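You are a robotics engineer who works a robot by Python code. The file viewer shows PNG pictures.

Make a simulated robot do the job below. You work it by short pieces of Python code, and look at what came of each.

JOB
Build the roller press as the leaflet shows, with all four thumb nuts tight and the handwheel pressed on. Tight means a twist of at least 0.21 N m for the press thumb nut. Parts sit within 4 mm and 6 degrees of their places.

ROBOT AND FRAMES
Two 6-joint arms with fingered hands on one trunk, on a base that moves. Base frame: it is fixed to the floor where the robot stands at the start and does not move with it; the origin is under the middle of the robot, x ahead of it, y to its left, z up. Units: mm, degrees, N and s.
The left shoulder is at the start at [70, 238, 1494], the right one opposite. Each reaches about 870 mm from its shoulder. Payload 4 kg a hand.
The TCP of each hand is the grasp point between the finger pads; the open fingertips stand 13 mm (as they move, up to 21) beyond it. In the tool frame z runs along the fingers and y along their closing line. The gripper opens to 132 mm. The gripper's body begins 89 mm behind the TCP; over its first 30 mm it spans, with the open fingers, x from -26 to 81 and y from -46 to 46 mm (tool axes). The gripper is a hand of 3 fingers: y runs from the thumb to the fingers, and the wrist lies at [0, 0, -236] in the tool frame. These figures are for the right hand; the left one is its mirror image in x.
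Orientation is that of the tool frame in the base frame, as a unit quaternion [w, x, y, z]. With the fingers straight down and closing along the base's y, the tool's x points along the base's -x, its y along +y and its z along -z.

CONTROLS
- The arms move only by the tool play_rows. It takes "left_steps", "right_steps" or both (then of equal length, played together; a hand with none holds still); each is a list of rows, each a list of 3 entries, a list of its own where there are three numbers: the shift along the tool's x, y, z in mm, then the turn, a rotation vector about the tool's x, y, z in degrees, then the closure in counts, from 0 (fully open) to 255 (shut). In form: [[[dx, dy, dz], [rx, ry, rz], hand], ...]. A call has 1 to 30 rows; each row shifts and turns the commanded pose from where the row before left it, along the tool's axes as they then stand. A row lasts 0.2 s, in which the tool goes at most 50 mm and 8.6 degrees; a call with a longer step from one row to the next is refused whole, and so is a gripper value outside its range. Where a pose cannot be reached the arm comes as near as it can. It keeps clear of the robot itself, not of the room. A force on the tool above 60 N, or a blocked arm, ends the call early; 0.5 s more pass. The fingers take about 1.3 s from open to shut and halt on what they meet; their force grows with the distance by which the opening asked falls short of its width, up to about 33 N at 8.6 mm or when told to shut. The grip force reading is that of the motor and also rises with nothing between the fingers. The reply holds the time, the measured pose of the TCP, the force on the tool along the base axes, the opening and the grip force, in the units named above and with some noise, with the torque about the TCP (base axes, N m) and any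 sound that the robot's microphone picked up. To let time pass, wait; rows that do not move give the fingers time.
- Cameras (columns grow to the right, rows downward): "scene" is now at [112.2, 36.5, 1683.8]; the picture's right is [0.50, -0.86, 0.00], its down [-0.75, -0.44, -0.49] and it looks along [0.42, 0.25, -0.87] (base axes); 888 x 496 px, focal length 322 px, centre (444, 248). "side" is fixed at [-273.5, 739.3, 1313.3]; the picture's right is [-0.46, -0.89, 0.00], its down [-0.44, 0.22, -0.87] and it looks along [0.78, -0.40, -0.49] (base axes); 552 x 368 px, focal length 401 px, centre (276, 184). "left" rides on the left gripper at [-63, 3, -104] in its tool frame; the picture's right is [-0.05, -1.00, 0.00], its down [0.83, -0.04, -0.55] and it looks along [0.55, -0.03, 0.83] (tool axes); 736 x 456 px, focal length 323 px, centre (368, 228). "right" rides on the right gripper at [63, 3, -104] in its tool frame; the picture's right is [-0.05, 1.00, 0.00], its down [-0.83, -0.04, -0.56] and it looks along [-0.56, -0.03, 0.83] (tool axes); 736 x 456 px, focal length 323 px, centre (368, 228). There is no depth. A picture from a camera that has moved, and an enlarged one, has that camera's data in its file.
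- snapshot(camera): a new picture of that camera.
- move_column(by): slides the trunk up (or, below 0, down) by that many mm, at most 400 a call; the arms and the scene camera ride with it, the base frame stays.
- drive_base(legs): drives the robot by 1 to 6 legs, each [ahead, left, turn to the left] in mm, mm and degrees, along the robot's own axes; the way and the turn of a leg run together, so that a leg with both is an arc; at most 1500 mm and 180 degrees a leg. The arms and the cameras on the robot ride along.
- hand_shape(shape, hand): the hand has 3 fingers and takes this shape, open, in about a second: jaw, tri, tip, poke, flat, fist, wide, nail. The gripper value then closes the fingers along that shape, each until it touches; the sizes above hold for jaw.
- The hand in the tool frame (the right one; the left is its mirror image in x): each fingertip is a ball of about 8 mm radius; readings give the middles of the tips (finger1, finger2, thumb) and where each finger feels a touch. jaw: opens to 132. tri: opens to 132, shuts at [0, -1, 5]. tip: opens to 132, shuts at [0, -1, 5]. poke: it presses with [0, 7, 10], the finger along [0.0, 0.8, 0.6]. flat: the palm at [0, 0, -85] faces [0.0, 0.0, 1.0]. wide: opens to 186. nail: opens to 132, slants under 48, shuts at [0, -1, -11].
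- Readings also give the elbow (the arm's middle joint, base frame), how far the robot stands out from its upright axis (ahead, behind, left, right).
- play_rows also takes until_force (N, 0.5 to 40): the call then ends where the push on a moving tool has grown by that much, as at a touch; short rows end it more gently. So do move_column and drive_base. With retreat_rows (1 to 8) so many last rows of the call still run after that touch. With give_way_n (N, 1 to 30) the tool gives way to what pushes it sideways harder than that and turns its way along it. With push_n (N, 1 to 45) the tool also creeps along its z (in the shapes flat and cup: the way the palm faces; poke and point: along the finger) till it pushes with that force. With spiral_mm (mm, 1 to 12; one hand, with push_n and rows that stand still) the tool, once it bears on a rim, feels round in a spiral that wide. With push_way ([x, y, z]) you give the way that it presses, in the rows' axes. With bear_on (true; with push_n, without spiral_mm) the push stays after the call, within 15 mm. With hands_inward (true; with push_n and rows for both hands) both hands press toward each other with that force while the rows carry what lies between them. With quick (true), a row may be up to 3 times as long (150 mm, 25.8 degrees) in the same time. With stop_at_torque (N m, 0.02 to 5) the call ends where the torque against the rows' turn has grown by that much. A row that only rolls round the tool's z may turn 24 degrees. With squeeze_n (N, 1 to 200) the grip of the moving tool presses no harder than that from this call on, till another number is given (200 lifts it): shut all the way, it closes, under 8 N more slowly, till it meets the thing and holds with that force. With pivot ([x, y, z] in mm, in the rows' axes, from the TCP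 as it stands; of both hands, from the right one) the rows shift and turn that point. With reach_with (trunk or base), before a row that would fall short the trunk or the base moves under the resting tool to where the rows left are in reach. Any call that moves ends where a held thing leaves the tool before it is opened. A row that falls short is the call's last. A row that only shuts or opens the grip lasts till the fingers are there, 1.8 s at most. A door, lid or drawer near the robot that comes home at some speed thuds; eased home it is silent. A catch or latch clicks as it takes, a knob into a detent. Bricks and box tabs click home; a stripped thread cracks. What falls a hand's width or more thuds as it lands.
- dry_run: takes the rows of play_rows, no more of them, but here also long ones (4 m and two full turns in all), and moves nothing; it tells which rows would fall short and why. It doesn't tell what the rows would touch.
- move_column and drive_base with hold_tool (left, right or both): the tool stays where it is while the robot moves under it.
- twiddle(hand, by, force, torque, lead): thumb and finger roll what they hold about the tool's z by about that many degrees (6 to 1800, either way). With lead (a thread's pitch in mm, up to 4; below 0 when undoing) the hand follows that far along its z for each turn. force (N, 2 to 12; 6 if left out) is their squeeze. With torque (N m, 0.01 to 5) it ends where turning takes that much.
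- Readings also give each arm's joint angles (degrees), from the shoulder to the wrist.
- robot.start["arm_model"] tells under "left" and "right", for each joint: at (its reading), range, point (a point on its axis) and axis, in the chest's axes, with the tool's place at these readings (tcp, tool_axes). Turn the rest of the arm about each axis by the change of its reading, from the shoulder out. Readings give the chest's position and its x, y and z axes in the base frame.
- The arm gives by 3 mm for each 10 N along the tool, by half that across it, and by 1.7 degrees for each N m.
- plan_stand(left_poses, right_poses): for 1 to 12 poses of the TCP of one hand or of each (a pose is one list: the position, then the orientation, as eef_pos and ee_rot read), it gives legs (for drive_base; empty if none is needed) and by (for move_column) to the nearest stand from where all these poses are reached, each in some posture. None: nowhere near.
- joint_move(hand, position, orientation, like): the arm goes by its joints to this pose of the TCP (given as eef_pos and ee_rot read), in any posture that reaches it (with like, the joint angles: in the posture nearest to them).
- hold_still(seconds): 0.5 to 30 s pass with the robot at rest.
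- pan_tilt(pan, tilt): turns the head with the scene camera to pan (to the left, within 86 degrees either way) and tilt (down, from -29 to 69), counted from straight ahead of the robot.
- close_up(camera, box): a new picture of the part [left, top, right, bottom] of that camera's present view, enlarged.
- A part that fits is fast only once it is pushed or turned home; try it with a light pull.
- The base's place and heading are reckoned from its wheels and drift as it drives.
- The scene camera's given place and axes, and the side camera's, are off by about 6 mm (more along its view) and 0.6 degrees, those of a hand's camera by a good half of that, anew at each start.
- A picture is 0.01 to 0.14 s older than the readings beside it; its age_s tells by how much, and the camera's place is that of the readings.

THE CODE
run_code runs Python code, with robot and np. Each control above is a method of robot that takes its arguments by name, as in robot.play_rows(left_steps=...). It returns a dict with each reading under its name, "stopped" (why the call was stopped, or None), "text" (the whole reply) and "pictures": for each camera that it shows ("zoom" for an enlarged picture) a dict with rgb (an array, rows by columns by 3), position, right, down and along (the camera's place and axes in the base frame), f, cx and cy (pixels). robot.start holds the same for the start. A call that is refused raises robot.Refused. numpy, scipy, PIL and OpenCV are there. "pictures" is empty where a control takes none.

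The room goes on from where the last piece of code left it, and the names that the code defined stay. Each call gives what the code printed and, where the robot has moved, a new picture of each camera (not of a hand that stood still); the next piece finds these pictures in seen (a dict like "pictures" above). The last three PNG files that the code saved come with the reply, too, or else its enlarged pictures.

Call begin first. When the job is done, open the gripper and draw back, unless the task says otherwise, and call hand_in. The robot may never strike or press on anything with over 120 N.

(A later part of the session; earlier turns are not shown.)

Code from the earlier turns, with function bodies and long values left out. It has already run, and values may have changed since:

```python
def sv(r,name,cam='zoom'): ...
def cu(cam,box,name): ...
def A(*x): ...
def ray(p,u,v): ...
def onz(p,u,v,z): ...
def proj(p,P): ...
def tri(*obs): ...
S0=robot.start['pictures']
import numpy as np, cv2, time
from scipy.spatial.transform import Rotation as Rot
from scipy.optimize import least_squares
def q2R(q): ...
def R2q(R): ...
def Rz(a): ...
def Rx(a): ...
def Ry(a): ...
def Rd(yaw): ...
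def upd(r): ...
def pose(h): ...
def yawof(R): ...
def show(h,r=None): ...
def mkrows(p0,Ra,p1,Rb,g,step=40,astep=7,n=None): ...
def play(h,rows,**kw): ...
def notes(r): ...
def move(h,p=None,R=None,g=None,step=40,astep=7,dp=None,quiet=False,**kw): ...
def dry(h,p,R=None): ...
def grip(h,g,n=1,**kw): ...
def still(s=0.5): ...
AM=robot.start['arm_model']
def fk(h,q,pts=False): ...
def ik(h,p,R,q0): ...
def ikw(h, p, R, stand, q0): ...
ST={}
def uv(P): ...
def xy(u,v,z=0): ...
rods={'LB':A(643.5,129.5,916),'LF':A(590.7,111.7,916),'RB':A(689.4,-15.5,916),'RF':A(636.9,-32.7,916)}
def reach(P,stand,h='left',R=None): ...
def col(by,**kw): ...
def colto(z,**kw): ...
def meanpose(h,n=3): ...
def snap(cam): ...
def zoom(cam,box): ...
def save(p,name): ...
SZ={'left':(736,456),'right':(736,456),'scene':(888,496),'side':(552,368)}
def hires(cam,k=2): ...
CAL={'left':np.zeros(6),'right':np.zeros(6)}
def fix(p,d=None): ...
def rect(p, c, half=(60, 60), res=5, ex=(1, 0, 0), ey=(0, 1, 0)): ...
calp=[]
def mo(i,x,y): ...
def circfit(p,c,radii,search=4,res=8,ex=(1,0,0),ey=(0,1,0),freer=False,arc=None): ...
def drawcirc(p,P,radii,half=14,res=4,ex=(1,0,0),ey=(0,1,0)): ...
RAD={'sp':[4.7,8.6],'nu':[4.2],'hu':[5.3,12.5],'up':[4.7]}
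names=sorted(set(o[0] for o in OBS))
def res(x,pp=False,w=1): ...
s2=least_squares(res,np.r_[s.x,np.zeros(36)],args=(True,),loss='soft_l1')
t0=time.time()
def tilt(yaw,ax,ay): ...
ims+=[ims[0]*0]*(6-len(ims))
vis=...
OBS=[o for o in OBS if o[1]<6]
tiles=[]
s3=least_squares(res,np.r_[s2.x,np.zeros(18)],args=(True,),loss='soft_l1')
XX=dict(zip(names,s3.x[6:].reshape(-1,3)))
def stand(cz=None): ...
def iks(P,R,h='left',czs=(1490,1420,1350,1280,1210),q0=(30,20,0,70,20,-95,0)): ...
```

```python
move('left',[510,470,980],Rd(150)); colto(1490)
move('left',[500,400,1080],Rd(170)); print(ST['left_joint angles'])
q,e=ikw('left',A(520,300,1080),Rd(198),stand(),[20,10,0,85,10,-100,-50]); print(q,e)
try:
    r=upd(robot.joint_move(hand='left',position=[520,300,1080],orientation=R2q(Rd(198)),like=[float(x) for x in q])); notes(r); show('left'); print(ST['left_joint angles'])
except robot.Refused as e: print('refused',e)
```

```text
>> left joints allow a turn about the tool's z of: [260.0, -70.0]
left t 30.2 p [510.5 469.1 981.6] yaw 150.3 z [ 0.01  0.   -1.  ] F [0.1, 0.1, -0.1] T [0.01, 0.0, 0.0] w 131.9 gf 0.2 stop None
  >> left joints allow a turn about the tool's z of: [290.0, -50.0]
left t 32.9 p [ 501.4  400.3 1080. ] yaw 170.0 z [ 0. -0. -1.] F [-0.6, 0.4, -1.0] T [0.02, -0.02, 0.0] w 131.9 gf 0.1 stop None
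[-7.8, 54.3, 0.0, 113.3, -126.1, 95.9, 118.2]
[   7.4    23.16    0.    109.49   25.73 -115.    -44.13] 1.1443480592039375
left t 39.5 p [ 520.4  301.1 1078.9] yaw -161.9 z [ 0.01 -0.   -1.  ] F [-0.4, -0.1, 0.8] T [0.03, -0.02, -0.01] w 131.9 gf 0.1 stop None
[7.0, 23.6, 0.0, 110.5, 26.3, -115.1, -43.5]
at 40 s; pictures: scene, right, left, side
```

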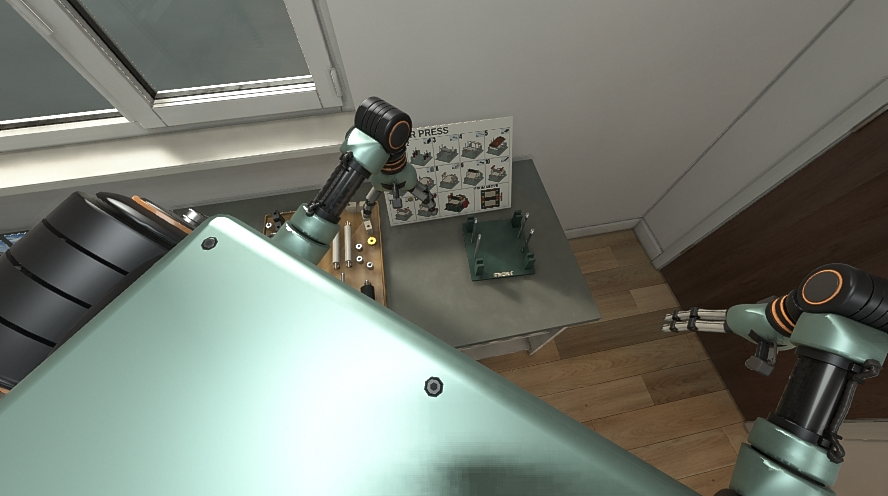

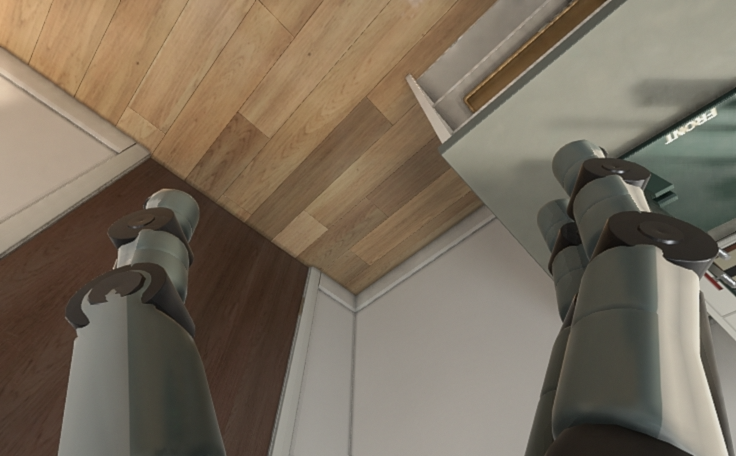

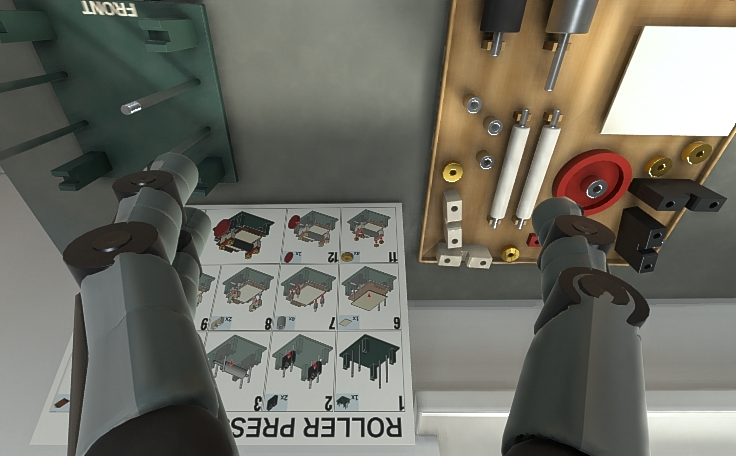

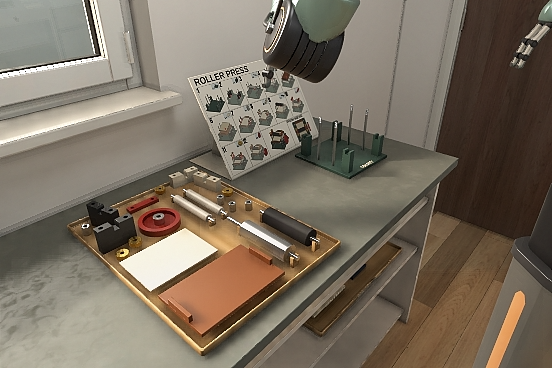

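```python
lib5=r'''
def stand(cz=None):
    c=ST['chest position']; ax=np.array(ST['chest axes'])[0]
    return (c[0],c[1],np.degrees(np.arctan2(ax[1],ax[0])),c[2] if cz is None else cz)
def margin(h,q):
    rg=np.array(AM[h]['range']); m=np.minimum(q-rg[:,0],rg[:,1]-q); m[2]=99; m[3]=min(q[3]-18,m[3]); m[1]=min(m[1],80-q[1]); return m.min()
def pathm(h,p0,Ra,p1,Rb,cz,q0,n=None):
    rv=Rot.from_matrix(Ra.T@Rb).as_rotvec(); q=np.array(q0,float); mm=99
    if n is None: n=int(max(1,np.linalg.norm(p1-p0)//80+1,np.degrees(np.linalg.norm(rv))//30+1))
    for t in np.linspace(0,1,n+1):
        q,e=ikw(h,p0+(p1-p0)*t,Ra@Rot.from_rotvec(rv*t).as_matrix(),stand(cz),q)
        if e>1.5: return -e,q
        mm=min(mm,margin(h,q))
    return mm,q
CZMIN=1190
def bestcz(h,segs,q0=None):
    out=[]
    for cz in np.arange(1490,CZMIN-1,-30):
        q=ST[h+'_joint angles'] if q0 is None else q0; mm=99
        for (p0,Ra),(p1,Rb) in zip(segs[:-1],segs[1:]):
            m,q=pathm(h,np.array(p0,float),Ra,np.array(p1,float),Rb,cz,q); mm=min(mm,m)
            if mm<-3: break
        out.append((round(min(mm,15),1),-abs(cz-ST['chest position'][2]),cz))
    return max(out)
def go(h,P=None,R=None,dp=None,need=2,depth=0,**kw):
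    p0,Ra=pose(h); P=p0 if P is None else np.array(P,float); R=Ra if R is None else R
    if dp is not None: P=P+np.array(dp,float)
    m,q=pathm(h,p0,Ra,P,R,None,ST[h+'_joint angles'])
    m0=margin(h,np.array(ST[h+'_joint angles']))
    if m<min(need,m0-.5):
        b=bestcz(h,[(p0,Ra),(P,R)])
        if b[0]<0:
            if depth>=2 or bestcz(h,[(P,R),(P,R)],q0=None)[0]<0: raise RuntimeError('no trunk height %s %s'%(P,b))
            rv=Rot.from_matrix(Ra.T@R).as_rotvec(); k2=dict(kw,quiet=True)
            go(h,(p0+P)/2,Ra@Rot.from_rotvec(rv/2).as_matrix(),depth=depth+1,**k2)
            return go(h,P,R,depth=depth+1,**kw)
        print('  trunk ->',b[2],'margin',b[0]); colto(b[2],hold_tool=h)
    return move(h,P,R,**kw)
def fine(h,P,R=None,tol=0.5,n=3):
    P=np.array(P,float)
    for i in range(n):
        p,Ra=pose(h); Rr=Ra if R is None else R
        if np.linalg.norm(p-P)<tol and np.degrees(np.linalg.norm(Rot.from_matrix(Ra.T@Rr).as_rotvec()))<0.3: break
        r=move(h,P,Rr,quiet=True)
        if r['stopped']: break
    show(h)
def notes(r):
    std=('t:','left_','right_','trunk travel','robot x','stands out','chest ','head pan','left joints allow','right joints allow')
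    s=[l for l in r['text'].split('\n') if not l.startswith(std) and l.strip()]
    if s: print('  >>',' | '.join(s))
def mont(ps,w=736,nc=2):
    ims=[cv2.resize(p['rgb'] if isinstance(p,dict) else p,(w,int(w*456/736)),interpolation=cv2.INTER_AREA) for p in ps]
    while len(ims)%nc: ims.append(ims[0]*0)
    return np.vstack([np.hstack(ims[i:i+nc]) for i in range(0,len(ims),nc)])
'''
open('lib.py','a').write(lib5); exec(lib5)
lf=zoom('left',[170,200,420,420]); save(lf['rgb'][::-1,::-1].copy(),'b.png')
t0=time.time(); prs=[]
for P,R in [([560,40,1010],Rd(198)),([640,60,1000],Rd(198)),([630,130,990],Rd(120)),([580,120,980],Rd(160))]:
    go('left',P,R); prs.append(hires('left',4)); print(ST['left_joint angles'])
print(time.time()-t0)
save(mont(prs),'a.png')
```

```text
>> left hand out of reach, approached as far as the arm can: row 5 (row 5: the arm would meet the robot's body; short by 17.0 mm and 0.0 degrees)
left t 41.1 p [ 542.   127.9 1034.8] yaw -161.8 z [ 0.01 -0.   -1.  ] F [-0.3, -0.2, 0.8] T [0.01, 0.0, -0.02] w 131.9 gf 0.0 stop None
[18.5, -10.0, 0.0, 89.7, -10.0, -107.6, -52.3]
left t 42.6 p [644.3  61.2 997.1] yaw -162.3 z [-0.01 -0.01 -1.  ] F [0.4, 0.0, 0.3] T [-0.01, -0.01, -0.04] w 131.9 gf 0.1 stop None
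[46.0, -8.7, 0.0, 38.4, -5.8, -84.8, -46.0]
left t 45.3 p [631.4 129.1 990.6] yaw 120.0 z [-0.    0.01 -1.  ] F [0.2, 0.3, 0.1] T [0.02, -0.01, -0.02] w 131.9 gf 0.1 stop None
[34.5, -3.4, 0.0, 58.0, -3.1, -92.5, -128.8]
left t 47.0 p [578.  121.4 982.3] yaw 160.3 z [ 0. -0. -1.] F [-0.4, 0.3, -0.3] T [0.03, -0.01, -0.03] w 131.9 gf 0.2 stop None
[24.3, -7.1, 0.0, 71.9, -6.6, -96.1, -88.0]
45.44963264465332
at 47 s; pictures: scene, left, side, b.png, a.png
```

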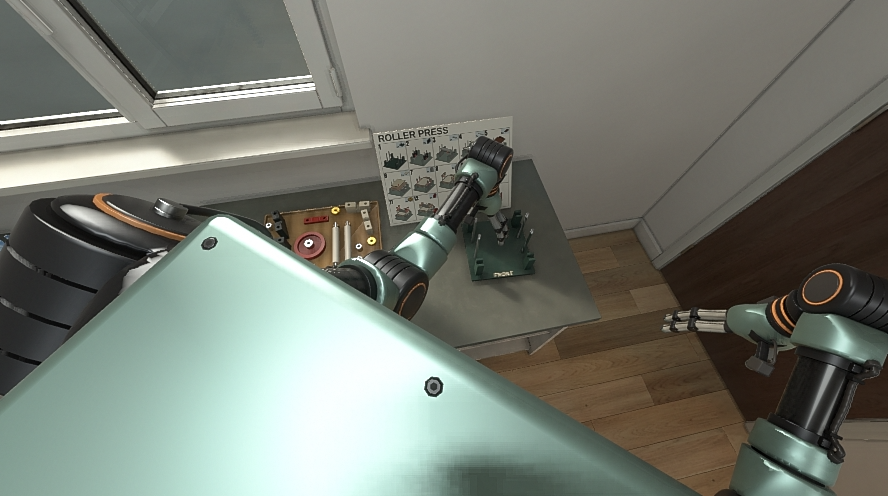

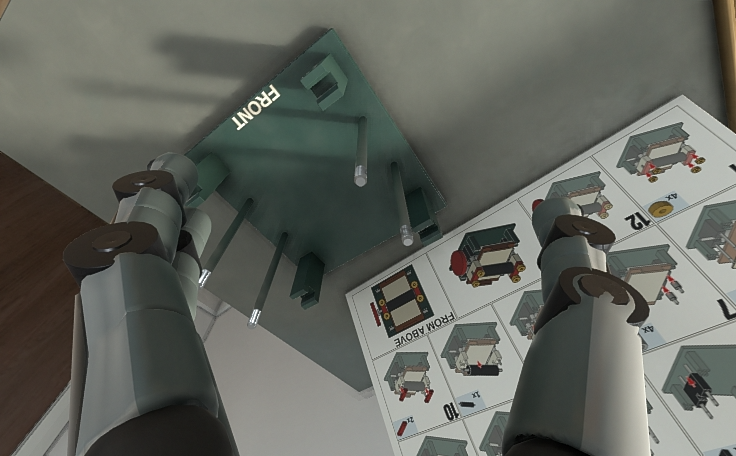

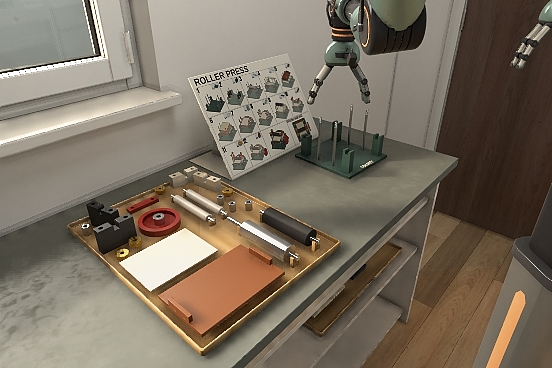

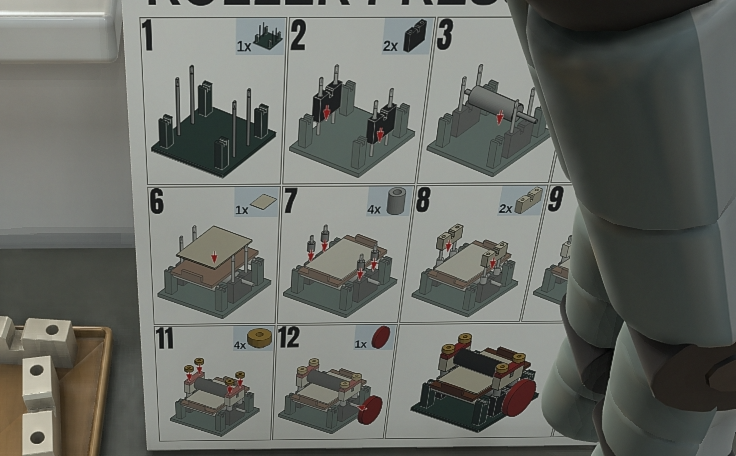

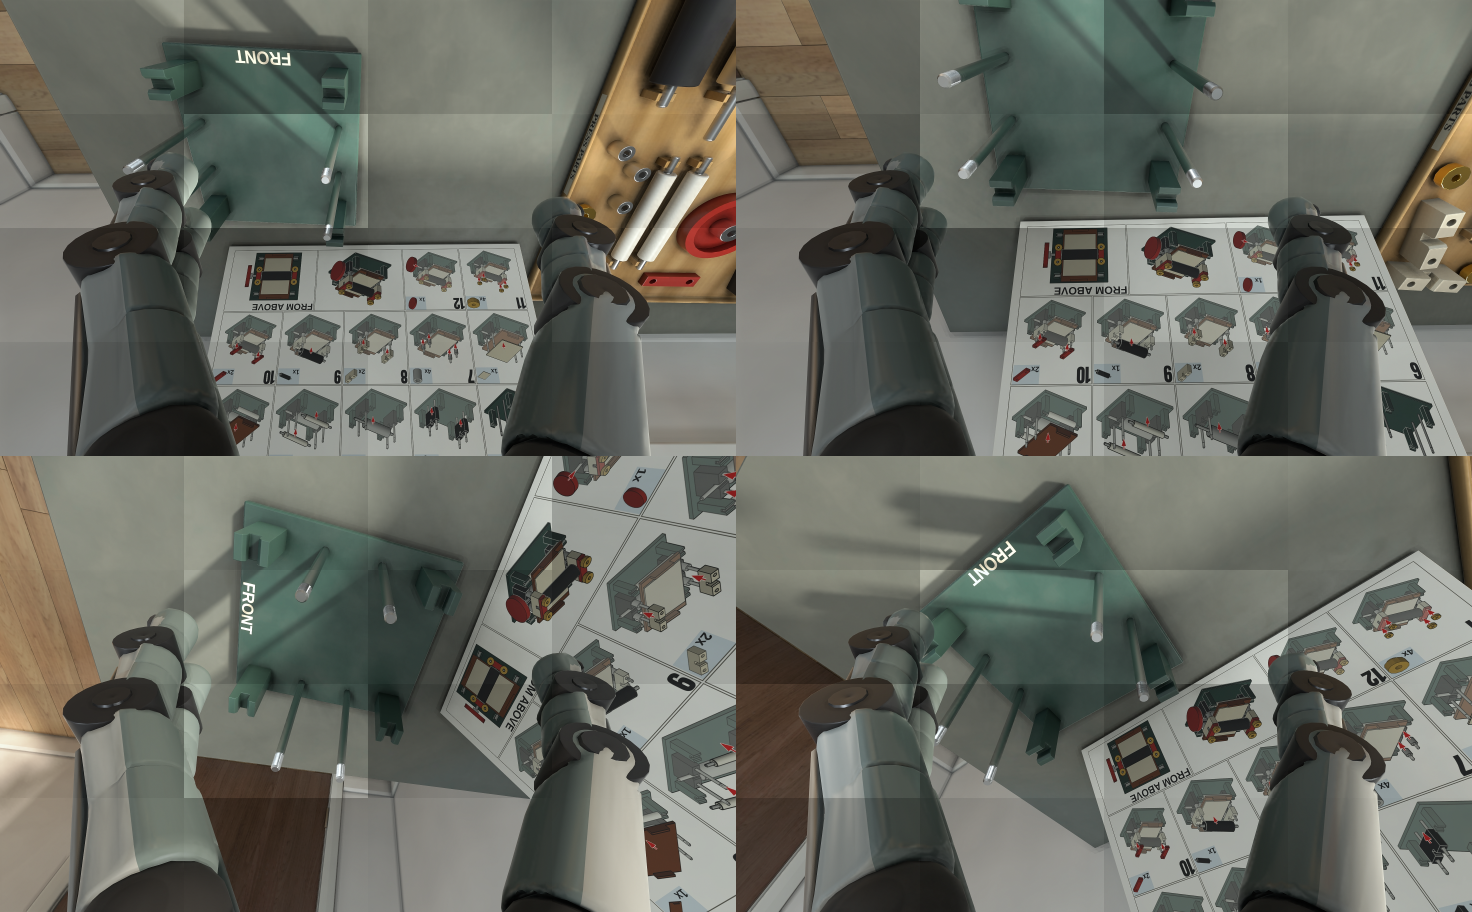

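```python
PR=[fix(p) for p in prs]
def mo2(ps,i,x,y,w=736,nc=2): 
    k=ps[i]['rgb'].shape[1]/w; h=int(w*456/736)
    return (ps[i],(x-w*(i%nc))*k,(y-h*(i//nc))*k)
RO={'LF':[(0,326,179),(1,1217,93),(2,302,595),(3,1097,636)],'LB':[(0,327,236),(1,1197,183),(2,390,617),(3,1143,696)],
'RF':[(0,129,169),(1,945,79),(2,275,767)],'RB':[(1,964,173),(2,340,777),(3,988,780)]}
tiles=[]
for n,o in RO.items():
    P,e=tri(*[mo2(PR,*a) for a in o]); print(n,P,e); rods[n]=P
    row=[]
    for a in o:
        p,u,v=mo2(PR,*a); row.append(rect(p,P,(12,12),8))
    row+=[row[0]*0]*(4-len(row)); tiles.append(np.hstack(row))
save(np.vstack(tiles),'a.png')
save(PR[1]['rgb'][0:1200,700:2300][::-1,::-1].copy(),'b.png')
save(PR[2]['rgb'][100:1400,800:2000],'c.png')
```

```text
LF [593.98 109.86 906.85] [1.08 0.39 0.27 0.8 ]
LB [646.78 127.06 907.03] [1.29 1.04 0.36 0.58]
RF [641.49 -36.56 906.67] [0.65 0.55 0.48]
RB [695.6  -18.45 906.46] [0.36 0.5  0.38]
at 47 s; pictures: a.png, b.png, c.png
```

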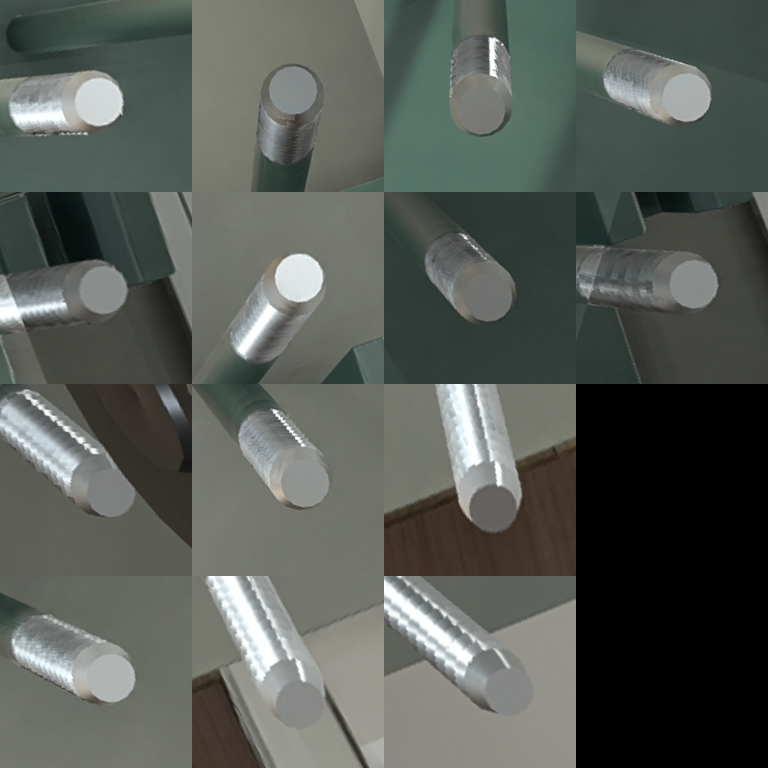

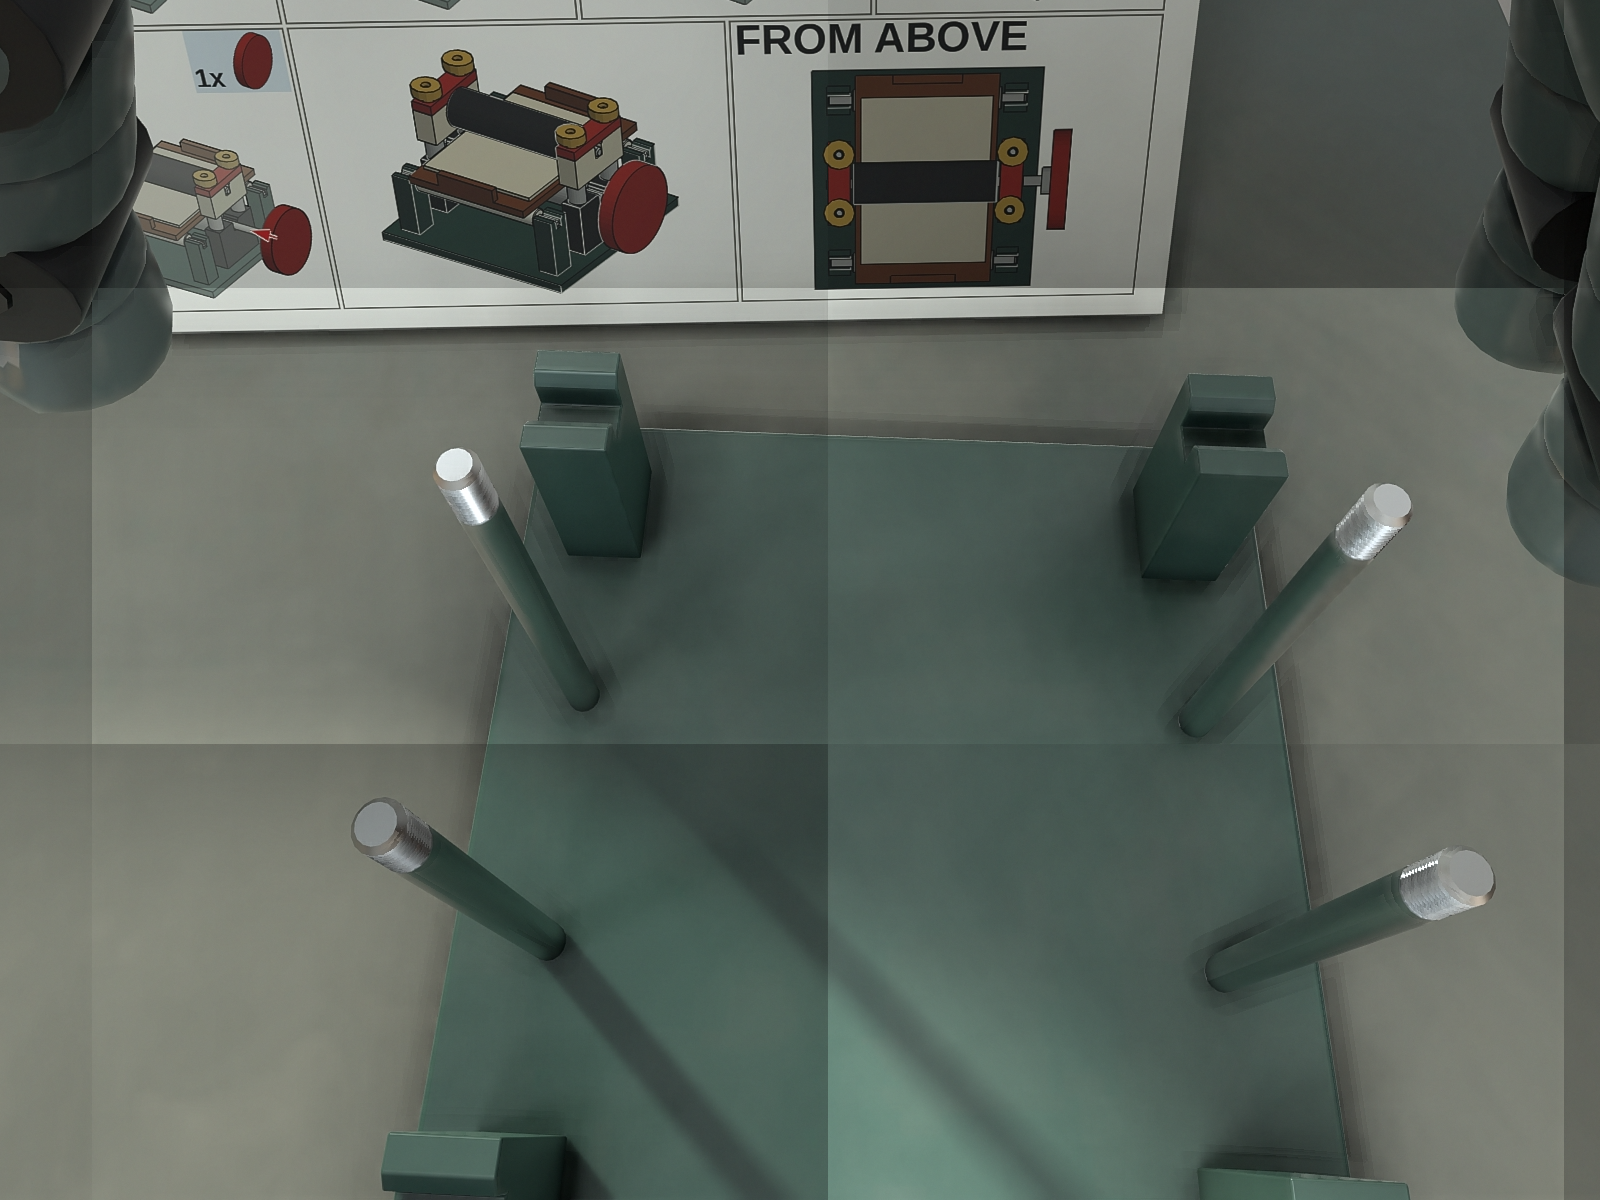

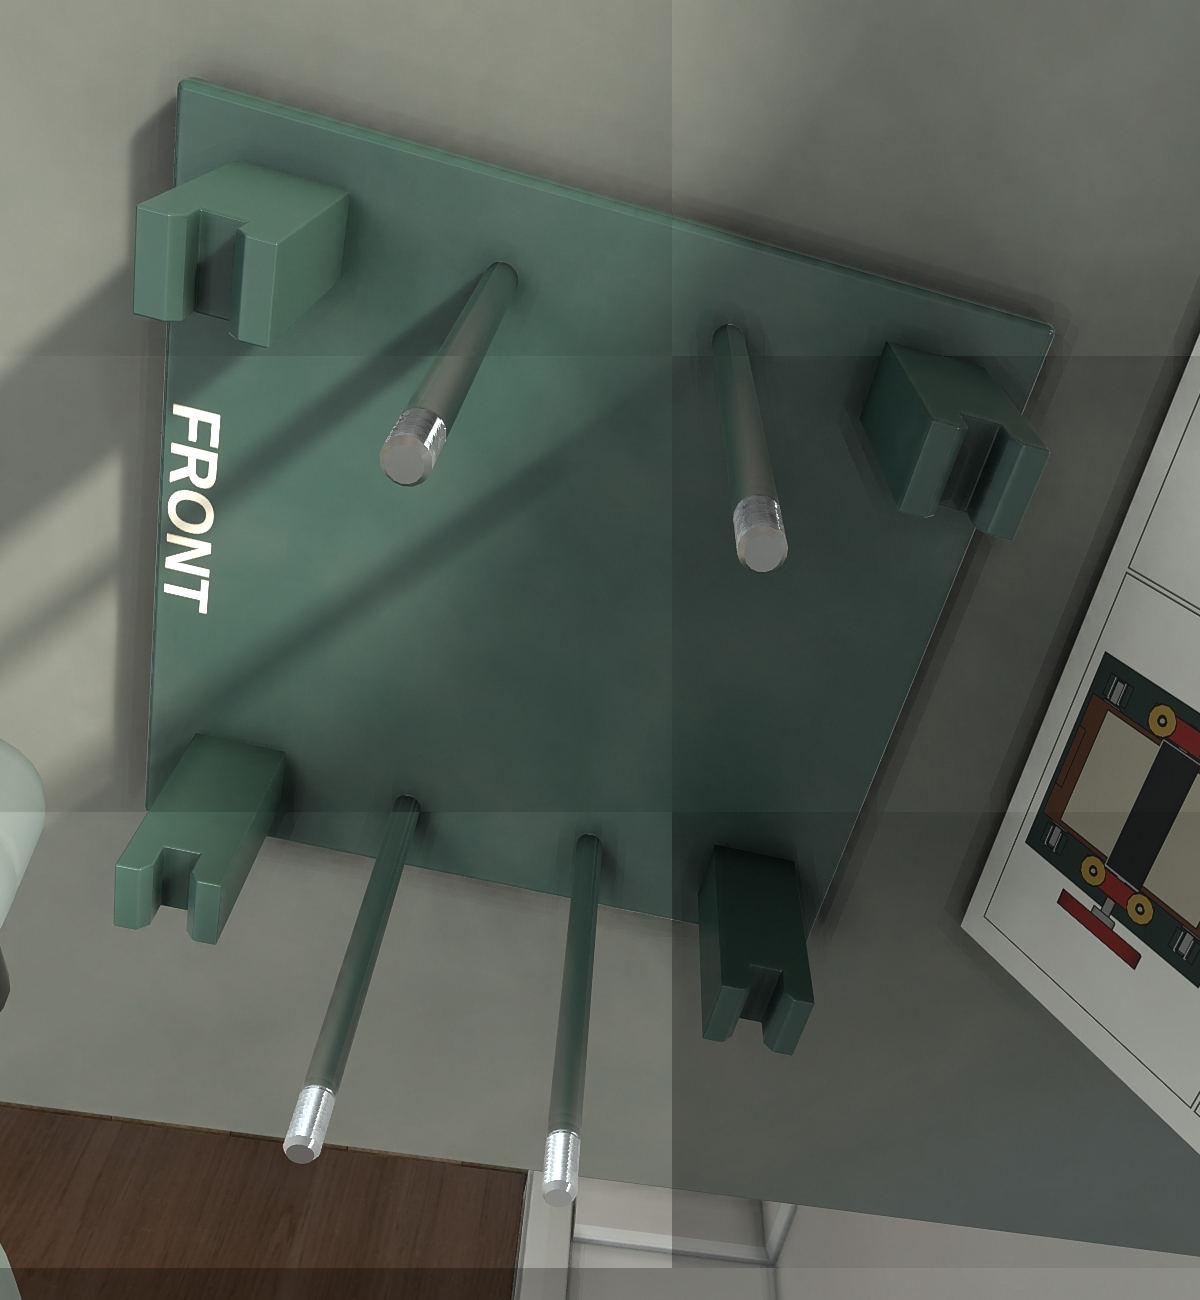

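```python
cen={'LF':[(98,100),(293,91),(481,111),(686,98)],'LB':[(103,290),(300,278),(483,296),(692,285)],'RF':[(110,493),(305,481),(492,509)],'RB':[(111,679),(299,704),(508,692)]}
R2={}
for j,(n,o) in enumerate(RO.items()):
    ob=[]
    for k_,(a,c) in enumerate(zip(o,cen[n])):
        P=rods[n]+A((c[0]-192*k_-96)/8,-(c[1]-192*j-96)/8,0)
        P2,rr,s_=circfit(PR[a[0]],P,[3.0],search=0.4,res=12,freer=True); ob.append((PR[a[0]],*proj(PR[a[0]],P2))); print(np.round(rr,2),end=' ')
    R2[n],e=tri(*ob); print(n,R2[n],e)
rods=R2
C=np.mean(list(rods.values()),0); ex=(rods['RF']+rods['RB']-rods['LF']-rods['LB'])/2; ey=(rods['LB']+rods['RB']-rods['LF']-rods['RF'])/2
print(C,ex,np.linalg.norm(ex),ey,np.linalg.norm(ey),np.degrees(np.arctan2(ex[1],ex[0]))+90,np.degrees(np.arctan2(ey[1],ey[0])))
PY=np.degrees(np.arctan2(ex[1],ex[0]))+90
def pf(P): return Rz(-(PY-90))@(np.array(P)-A(C[0],C[1],0))
b=lambda x,y:(PR[1],2300-x,1200-y); c=lambda x,y:(PR[2],800+x,100+y)
for n,o in [('LB post back-outer top',(b(537,352),c(1047,452))),('LB post back-inner top',(b(618,353),c(1012,540))),('LB post front-inner top',(b(604,449),c(901,511))),('LB front outer',(b(522,447),c(932,420))),
  ('RB back inner',(b(1190,375),c(812,1003))),('RB back outer',(b(1272,378),c(792,1053))),('RB front inner',(b(1199,474),c(719,987))),('RB fr outer',(b(1286,477),c(703,1038))),
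  ('RB foot front inner',(b(1143,576),c(714,846))),('LB foot front outer',(b(568,555),c(888,343))),('LF post back outer',(b(382,1178),c(277,245)))]:
    P,e=tri(*o); print(n,pf(P),e)
for n,a in [('FL',c(182,80)),('BL',c(1053,327)),('FR',c(147,808))]: print(n,pf(onz(*a,775)))
```

```text
[3.01] [2.99] [2.98] [3.01] LF [594.2  109.42 909.2 ] [0.95 0.37 0.45 0.82]
[3.] [3.01] [2.99] [3.03] LB [647.11 126.99 909.41] [0.98 0.31 0.42 0.85]
[2.94] [2.99] [3.] RF [642.32 -36.55 909.28] [0.75 0.77 0.39]
[3.01] [3.01] [3.01] RB [695.02 -17.83 910.63] [0.22 0.29 0.47]
[644.66  45.51 909.63] [  48.01 -145.4     0.65] 153.12135534614387 [52.81 18.15  0.78] 55.844693690101195 18.27468068003708 18.967119268666423
LB post back-outer top [-86.16  89.18 841.22] [0.14 0.14]
LB post back-inner top [-67.05  89.64 841.41] [0.14 0.14]
LB post front-inner top [-66.98  64.99 840.92] [0.09 0.09]
LB front outer [-85.89  64.99 839.72] [0.35 0.35]
RB back inner [ 66.65  89.59 840.96] [0.36 0.36]
RB back outer [ 85.98  90.21 840.08] [0.29 0.29]
RB front inner [ 65.21  63.33 843.51] [0.17 0.17]
RB fr outer [ 84.93  64.41 841.83] [0.01 0.01]
RB foot front inner [ 66.48  64.63 777.46] [0.38 0.38]
LB foot front outer [-85.93  64.92 776.02] [0.16 0.16]
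LF post back outer [-85.72 -68.44 836.31] [2.74 2.74]
FL [ -98.94 -102.88  775.  ]
BL [-99.27 102.47 775.  ]
FR [  97.23 -103.01  775.  ]
at 47 s; pictures: none, as the robot has not moved
```

```python
print('sill',[uv(x) for x in tri((S0['side'],181,94),(S0['scene'],436,119))[:1]],tri((S0['side'],181,94),(S0['scene'],436,119))[1])
print('leaf TL',uv(tri((S0['side'],184,76),(S0['scene'],438,118))[0]),'TR',uv(tri((S0['side'],286,54),(S0['scene'],579,134))[0]),'BL',uv(tri((S0['side'],229,179),(S0['scene'],431,209))[0]))
lib6=r'''
def margin(h,q):
    rg=np.array(AM[h]['range']); m=np.minimum(q-rg[:,0],rg[:,1]-q); m[2]=99; m[3]=min(q[3]-18,m[3]); m[1]=min(m[1],80-q[1],q[1]+9+max(0,q[0]-30)*.35); return m.min()
'''
open('lib.py','a').write(lib6); exec(lib6)
go('left',[520,400,980],Rd(198))
trs=[]
for P,R in [([470,690,930],Rd(198)),([520,720,910],Rd(170))]:
    go('left',P,R); trs.append(hires('left',4)); print(ST['left_joint angles'])
save(mont(trs),'a.png')
```

```text
sill [array([948.48, 145.95, 988.79])] [10.34 10.34]
leaf TL [ 920.58  138.54 1032.04] TR [ 915.92 -278.59 1029.09] BL [765.62 140.35 774.7 ]
left t 49.2 p [523.1 400.1 976.1] yaw -162.3 z [ 0.  0. -1.] F [-0.2, 0.0, 0.2] T [0.02, -0.03, -0.01] w 131.9 gf 0.3 stop None
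left t 51.4 p [466.6 692.8 930.2] yaw -161.9 z [-0.   -0.01 -1.  ] F [0.0, 0.6, -0.3] T [0.03, -0.04, -0.02] w 131.9 gf 0.1 stop None
[-21.6, 62.2, 0.0, 60.1, 77.2, -57.8, -84.1]
  trunk -> 1460 margin 10.2
left t 54.1 p [520.3 719.5 910. ] yaw 169.9 z [ 0.01  0.   -1.  ] F [0.5, 0.1, 0.0] T [-0.01, 0.02, 0.03] w 131.9 gf 0.0 stop None
[3.4, 56.1, 0.0, 38.1, 64.9, -65.8, -126.3]
at 54 s; pictures: scene, right, left, side, a.png
```

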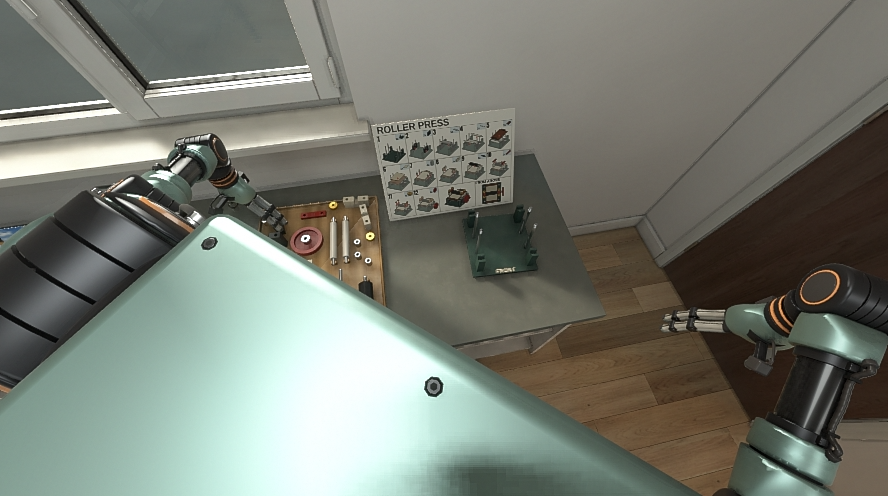

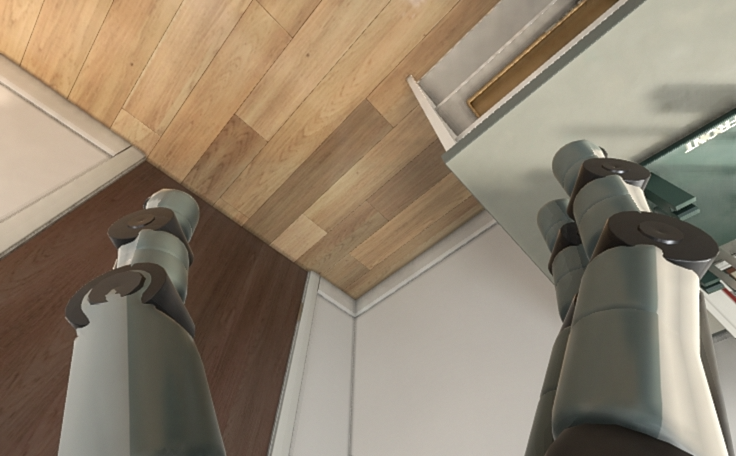

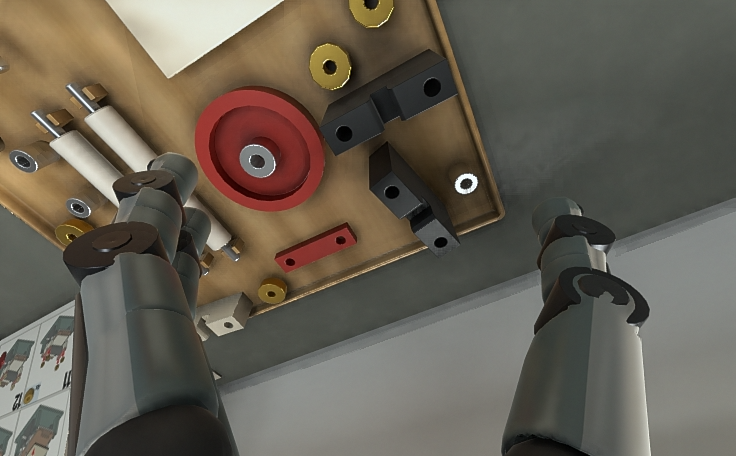

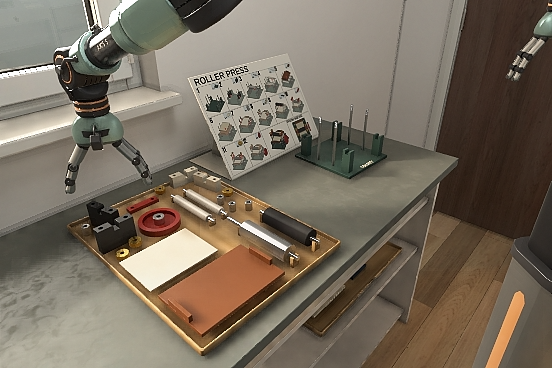

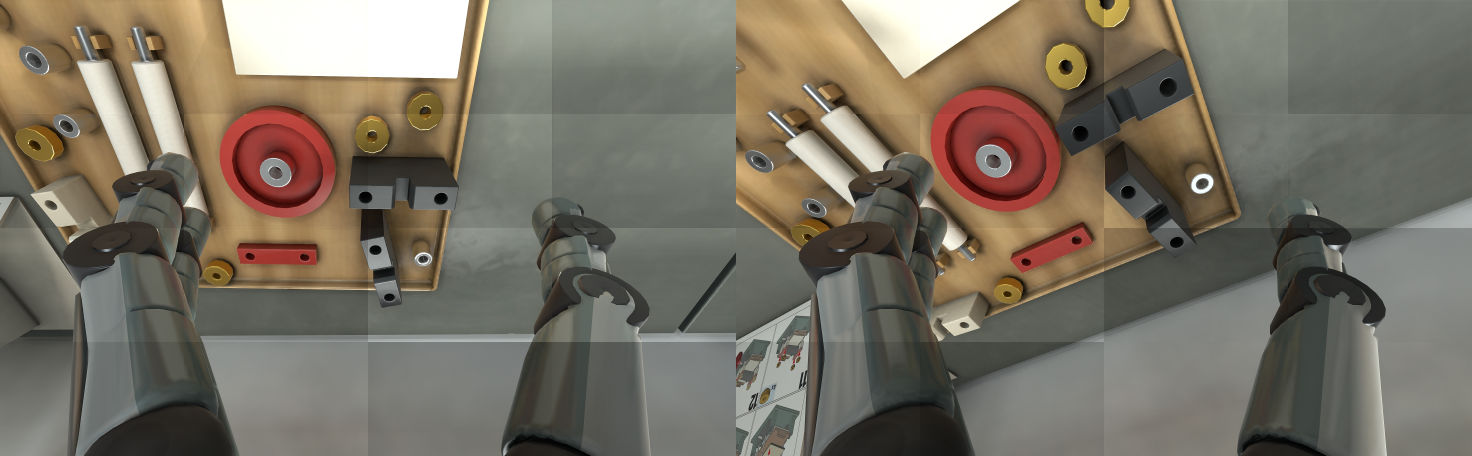

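```python
TR=[fix(p) for p in trs]
lib7=r'''
def meas(obs,radii,search=2.5,it=2,draw=None):
    P,e=tri(*obs)
    for k in range(it):
        ob=[];rs=[]
        for p,u,v in obs:
            P2,rr,s_=circfit(p,onz(p,u,v,P[2]),radii,search=search if k==0 else .4,freer=True); ob.append((p,*proj(p,P2))); rs.append(rr)
            if draw is not None and k==it-1: draw.append(drawcirc(p,P2,rr))
        obs=ob; P,e=tri(*obs)
    return P,e,np.mean(rs,0)
'''
open('lib.py','a').write(lib7); exec(lib7)
dr=[]
for n,o,rad in [('b1a',[(0,366,197),(1,1080,133)],[4.7]),('b1b',[(0,441,198),(1,1167,88)],[4.7]),('b2a',[(0,376,250),(1,1128,192)],[4.7]),('b2b',[(0,388,296),(1,1176,242)],[4.7]),
  ('sp4',[(0,423,259),(1,1202,183)],[4.5,8.5]),('st1a',[(0,250,255),(1,1026,262)],[4.7]),('st1b',[(0,305,257),(1,1077,240)],[4.7]),('nut3',[(0,216,274),(1,1008,292)],[4.2]),('nut2',[(0,371,134),(1,1066,67)],[4.2]),('hub',[(0,275,172),(1,993,161)],[5.3,12.5])]:
    P,e,rr=meas([mo2(TR,*a) for a in o],rad,draw=dr); print(n,P,e,rr,XX.get(n)); XX[n+'_' if n in XX else n]=P
save(np.vstack([np.hstack(dr[0::2]),np.hstack(dr[1::2])]),'a.png')
for a in ('b1','b2','st1'):
    d=XX[a+'b']-XX[a+'a']; print(a,(XX[a+'b']+XX[a+'a'])/2,np.linalg.norm(d),np.degrees(np.arctan2(d[1],d[0])))
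save(rect(TR[1],(XX['b1a']+XX['b1b'])/2,(90,90),4),'b.png'); save(TR[0]['rgb'][350:1300,800:1950],'c.png')
```

```text
b1a [511.23 705.4  823.68] [0.69 0.69] [4.92] None
b1b [491.58 758.05 824.34] [0.71 0.71] [4.92] None
b2a [554.41 730.63 823.29] [0.68 0.68] [4.97] None
b2b [601.49 763.42 822.28] [0.66 0.66] [5.06] None
sp4 [573.14 789.6  787.38] [0.68 0.68] [4.57 8.41] None
st1a [643.79 627.   774.2 ] [0.51 0.51] [4.76] None
st1b [624.28 680.07 774.15] [0.57 0.57] [4.79] None
nut3 [678.95 599.01 779.26] [0.44 0.44] [4.27] None
nut2 [479.53 698.42 780.59] [0.62 0.62] [4.41] [479.04 697.24 781.96]
hub [534.14 634.02 789.01] [0.57 0.57] [ 5.48 13.06] [532.97 633.68 791.01]
b1 [501.4  731.72 824.01] 56.206385583759335 110.46168997231582
b2 [577.95 747.02 822.79] 57.386806464658754 34.850128148193996
st1 [634.04 653.53 774.18] 56.54637881452395 110.18595669087574
at 54 s; pictures: a.png, b.png, c.png
```

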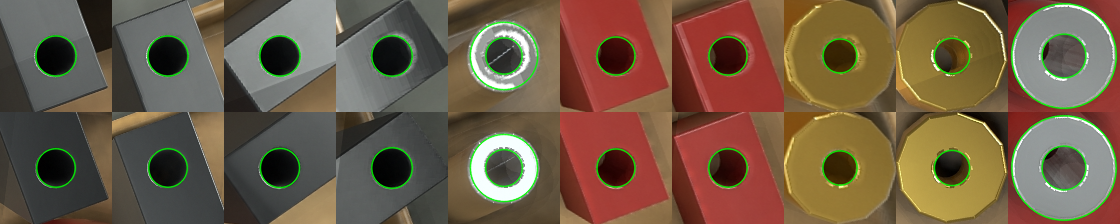

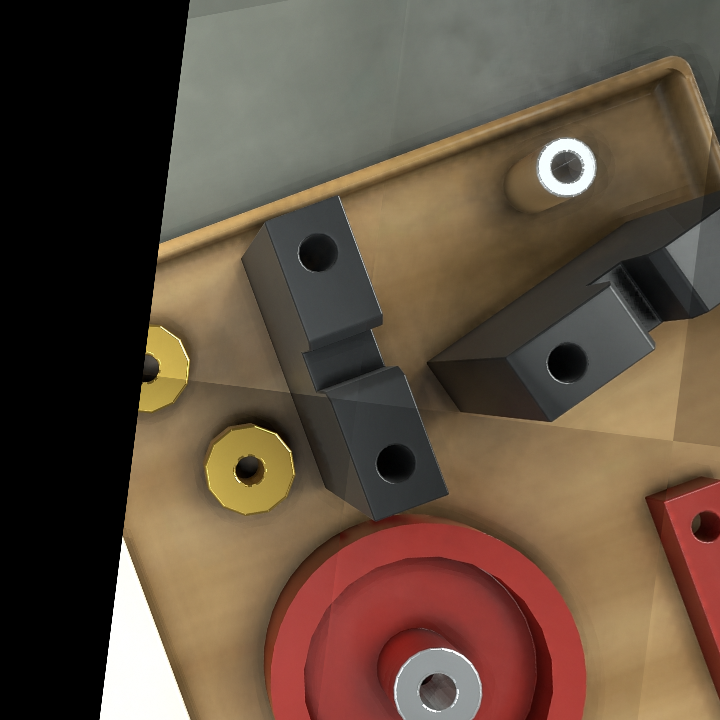

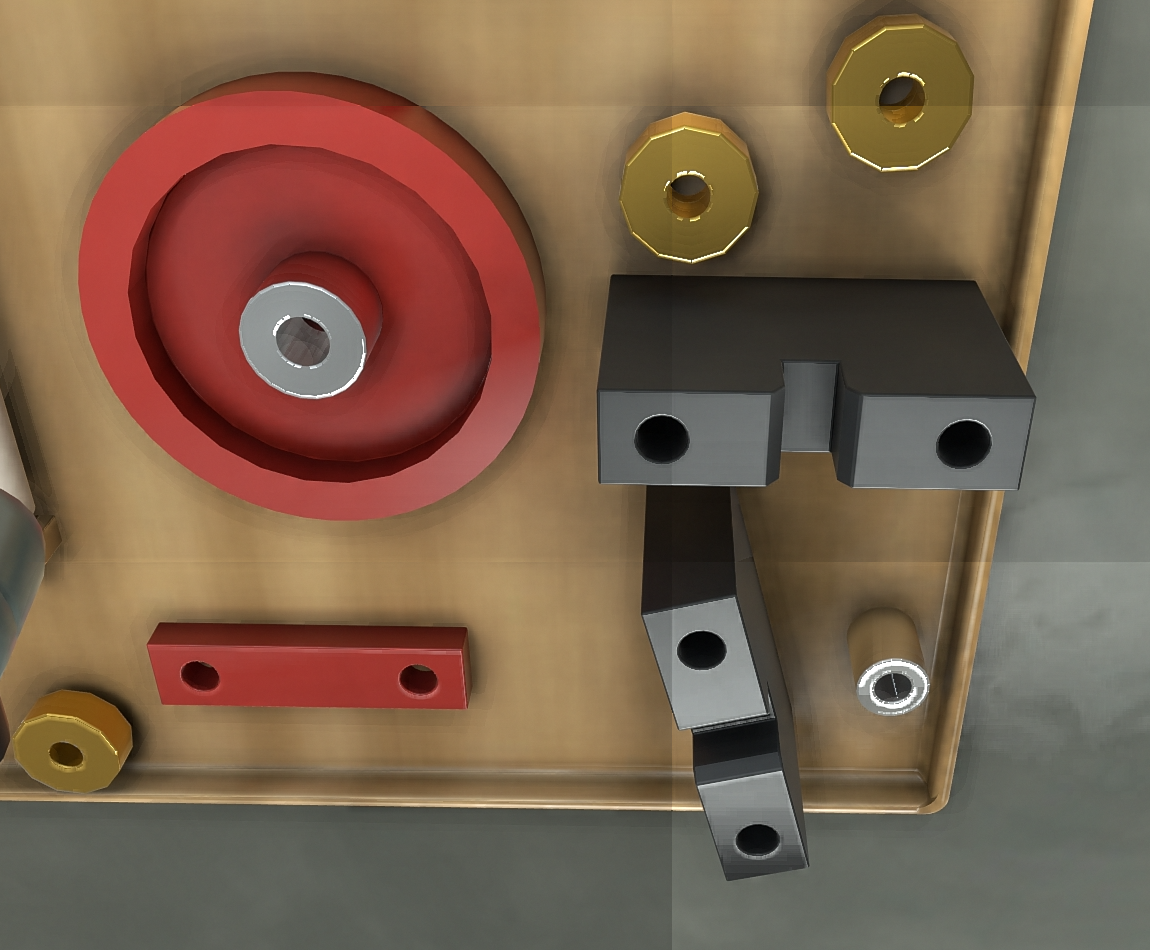

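```python
grip('left',165)
B=A(578,747,824)
print(bestcz('left',[(B+A(0,0,90),Rd(214.9)),(B+A(0,0,-20),Rd(214.9))]))
colto(1290,hold_tool='left')
print(dry('left',B+A(0,0,45),Rd(214.9)))
go('left',B+A(0,0,45),Rd(214.9)); fine('left',B+A(0,0,45),Rd(214.9)); print(ST['left_joint angles'],ST['left_fingertips'])
def look(h,P,half=60,k=None):
    # zoomed picture round a world point
    p=snap(h); p['cam']=h; pf_=fix(p); u=proj(pf_,P); d=(np.array(P)-pf_['position'])@pf_['along']
    W,H=SZ[h]; hh=min(H/2,max(H/12,half*p['f']/d)); hw=hh*W/H
    cx=np.clip(u[0],hw,W-hw); cy=np.clip(u[1],hh,H-hh)
    z=zoom(h,[cx-hw,cy-hh,cx+hw,cy+hh]); z['cam']=h; z=fix(z)
    if h in('left','right'): z['tcp']=pose(h)
    return z
z=look('left',B,45); save(z,'a.png'); dr=[]
for n in('b2a','b2b'):
    P=XX[n].copy();P[2]=824.5
    print(circfit(z,P,[4.9],freer=True))
```

```text
left t 56.9 p [519.8 719.2 910.6] yaw 170.0 z [ 0.01  0.   -1.  ] F [-0.5, 0.2, 0.2] T [0.01, 0.02, -0.02] w 46.8 gf 0.0 stop None
(np.float64(5.6), np.float64(-213.20000000000005), np.int64(1250))
  >> left hand out of reach, approached as far as the arm can: row 1
left hand would fall short: row 4 (row 4: the arm is stretched; short by 13.0 mm and 6.0 degrees; the last pose is in reach with the trunk moved by -50.0 mm; with reach_with the robot looks for a place from which the rows are in reach)
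left fingertips at the last pose, as now bent (base frame): [[586.0, 714.0, 864.0], [605.0, 728.0, 864.0], [559.0, 774.0, 865.0]]
  trunk -> 1310 margin 7.5
left t 63.1 p [576.7 745.9 869.2] yaw -145.0 z [-0.   -0.01 -1.  ] F [0.5, 1.2, 0.1] T [-0.03, 0.01, -0.02] w 46.8 gf 0.1 stop None
left t 64.9 p [578.6 747.5 867.5] yaw -145.1 z [ 0.  0. -1.] F [0.3, -1.0, -0.3] T [-0.03, 0.0, -0.01] w 46.8 gf 0.1 stop None
[24.6, 61.0, 0.0, 29.4, 53.9, -79.4, -86.3] [[-12.0, 31.1, 5.4], [11.5, 30.4, 4.6], [-0.8, -32.7, 3.6]]
(array([552.96, 729.92, 824.5 ]), array([4.76]), np.float64(1.0937690082598301))
(array([598.64, 761.84, 824.5 ]), array([4.98]), np.float64(1.3580152170399238))
at 65 s; pictures: scene, right, left, side, a.png
```

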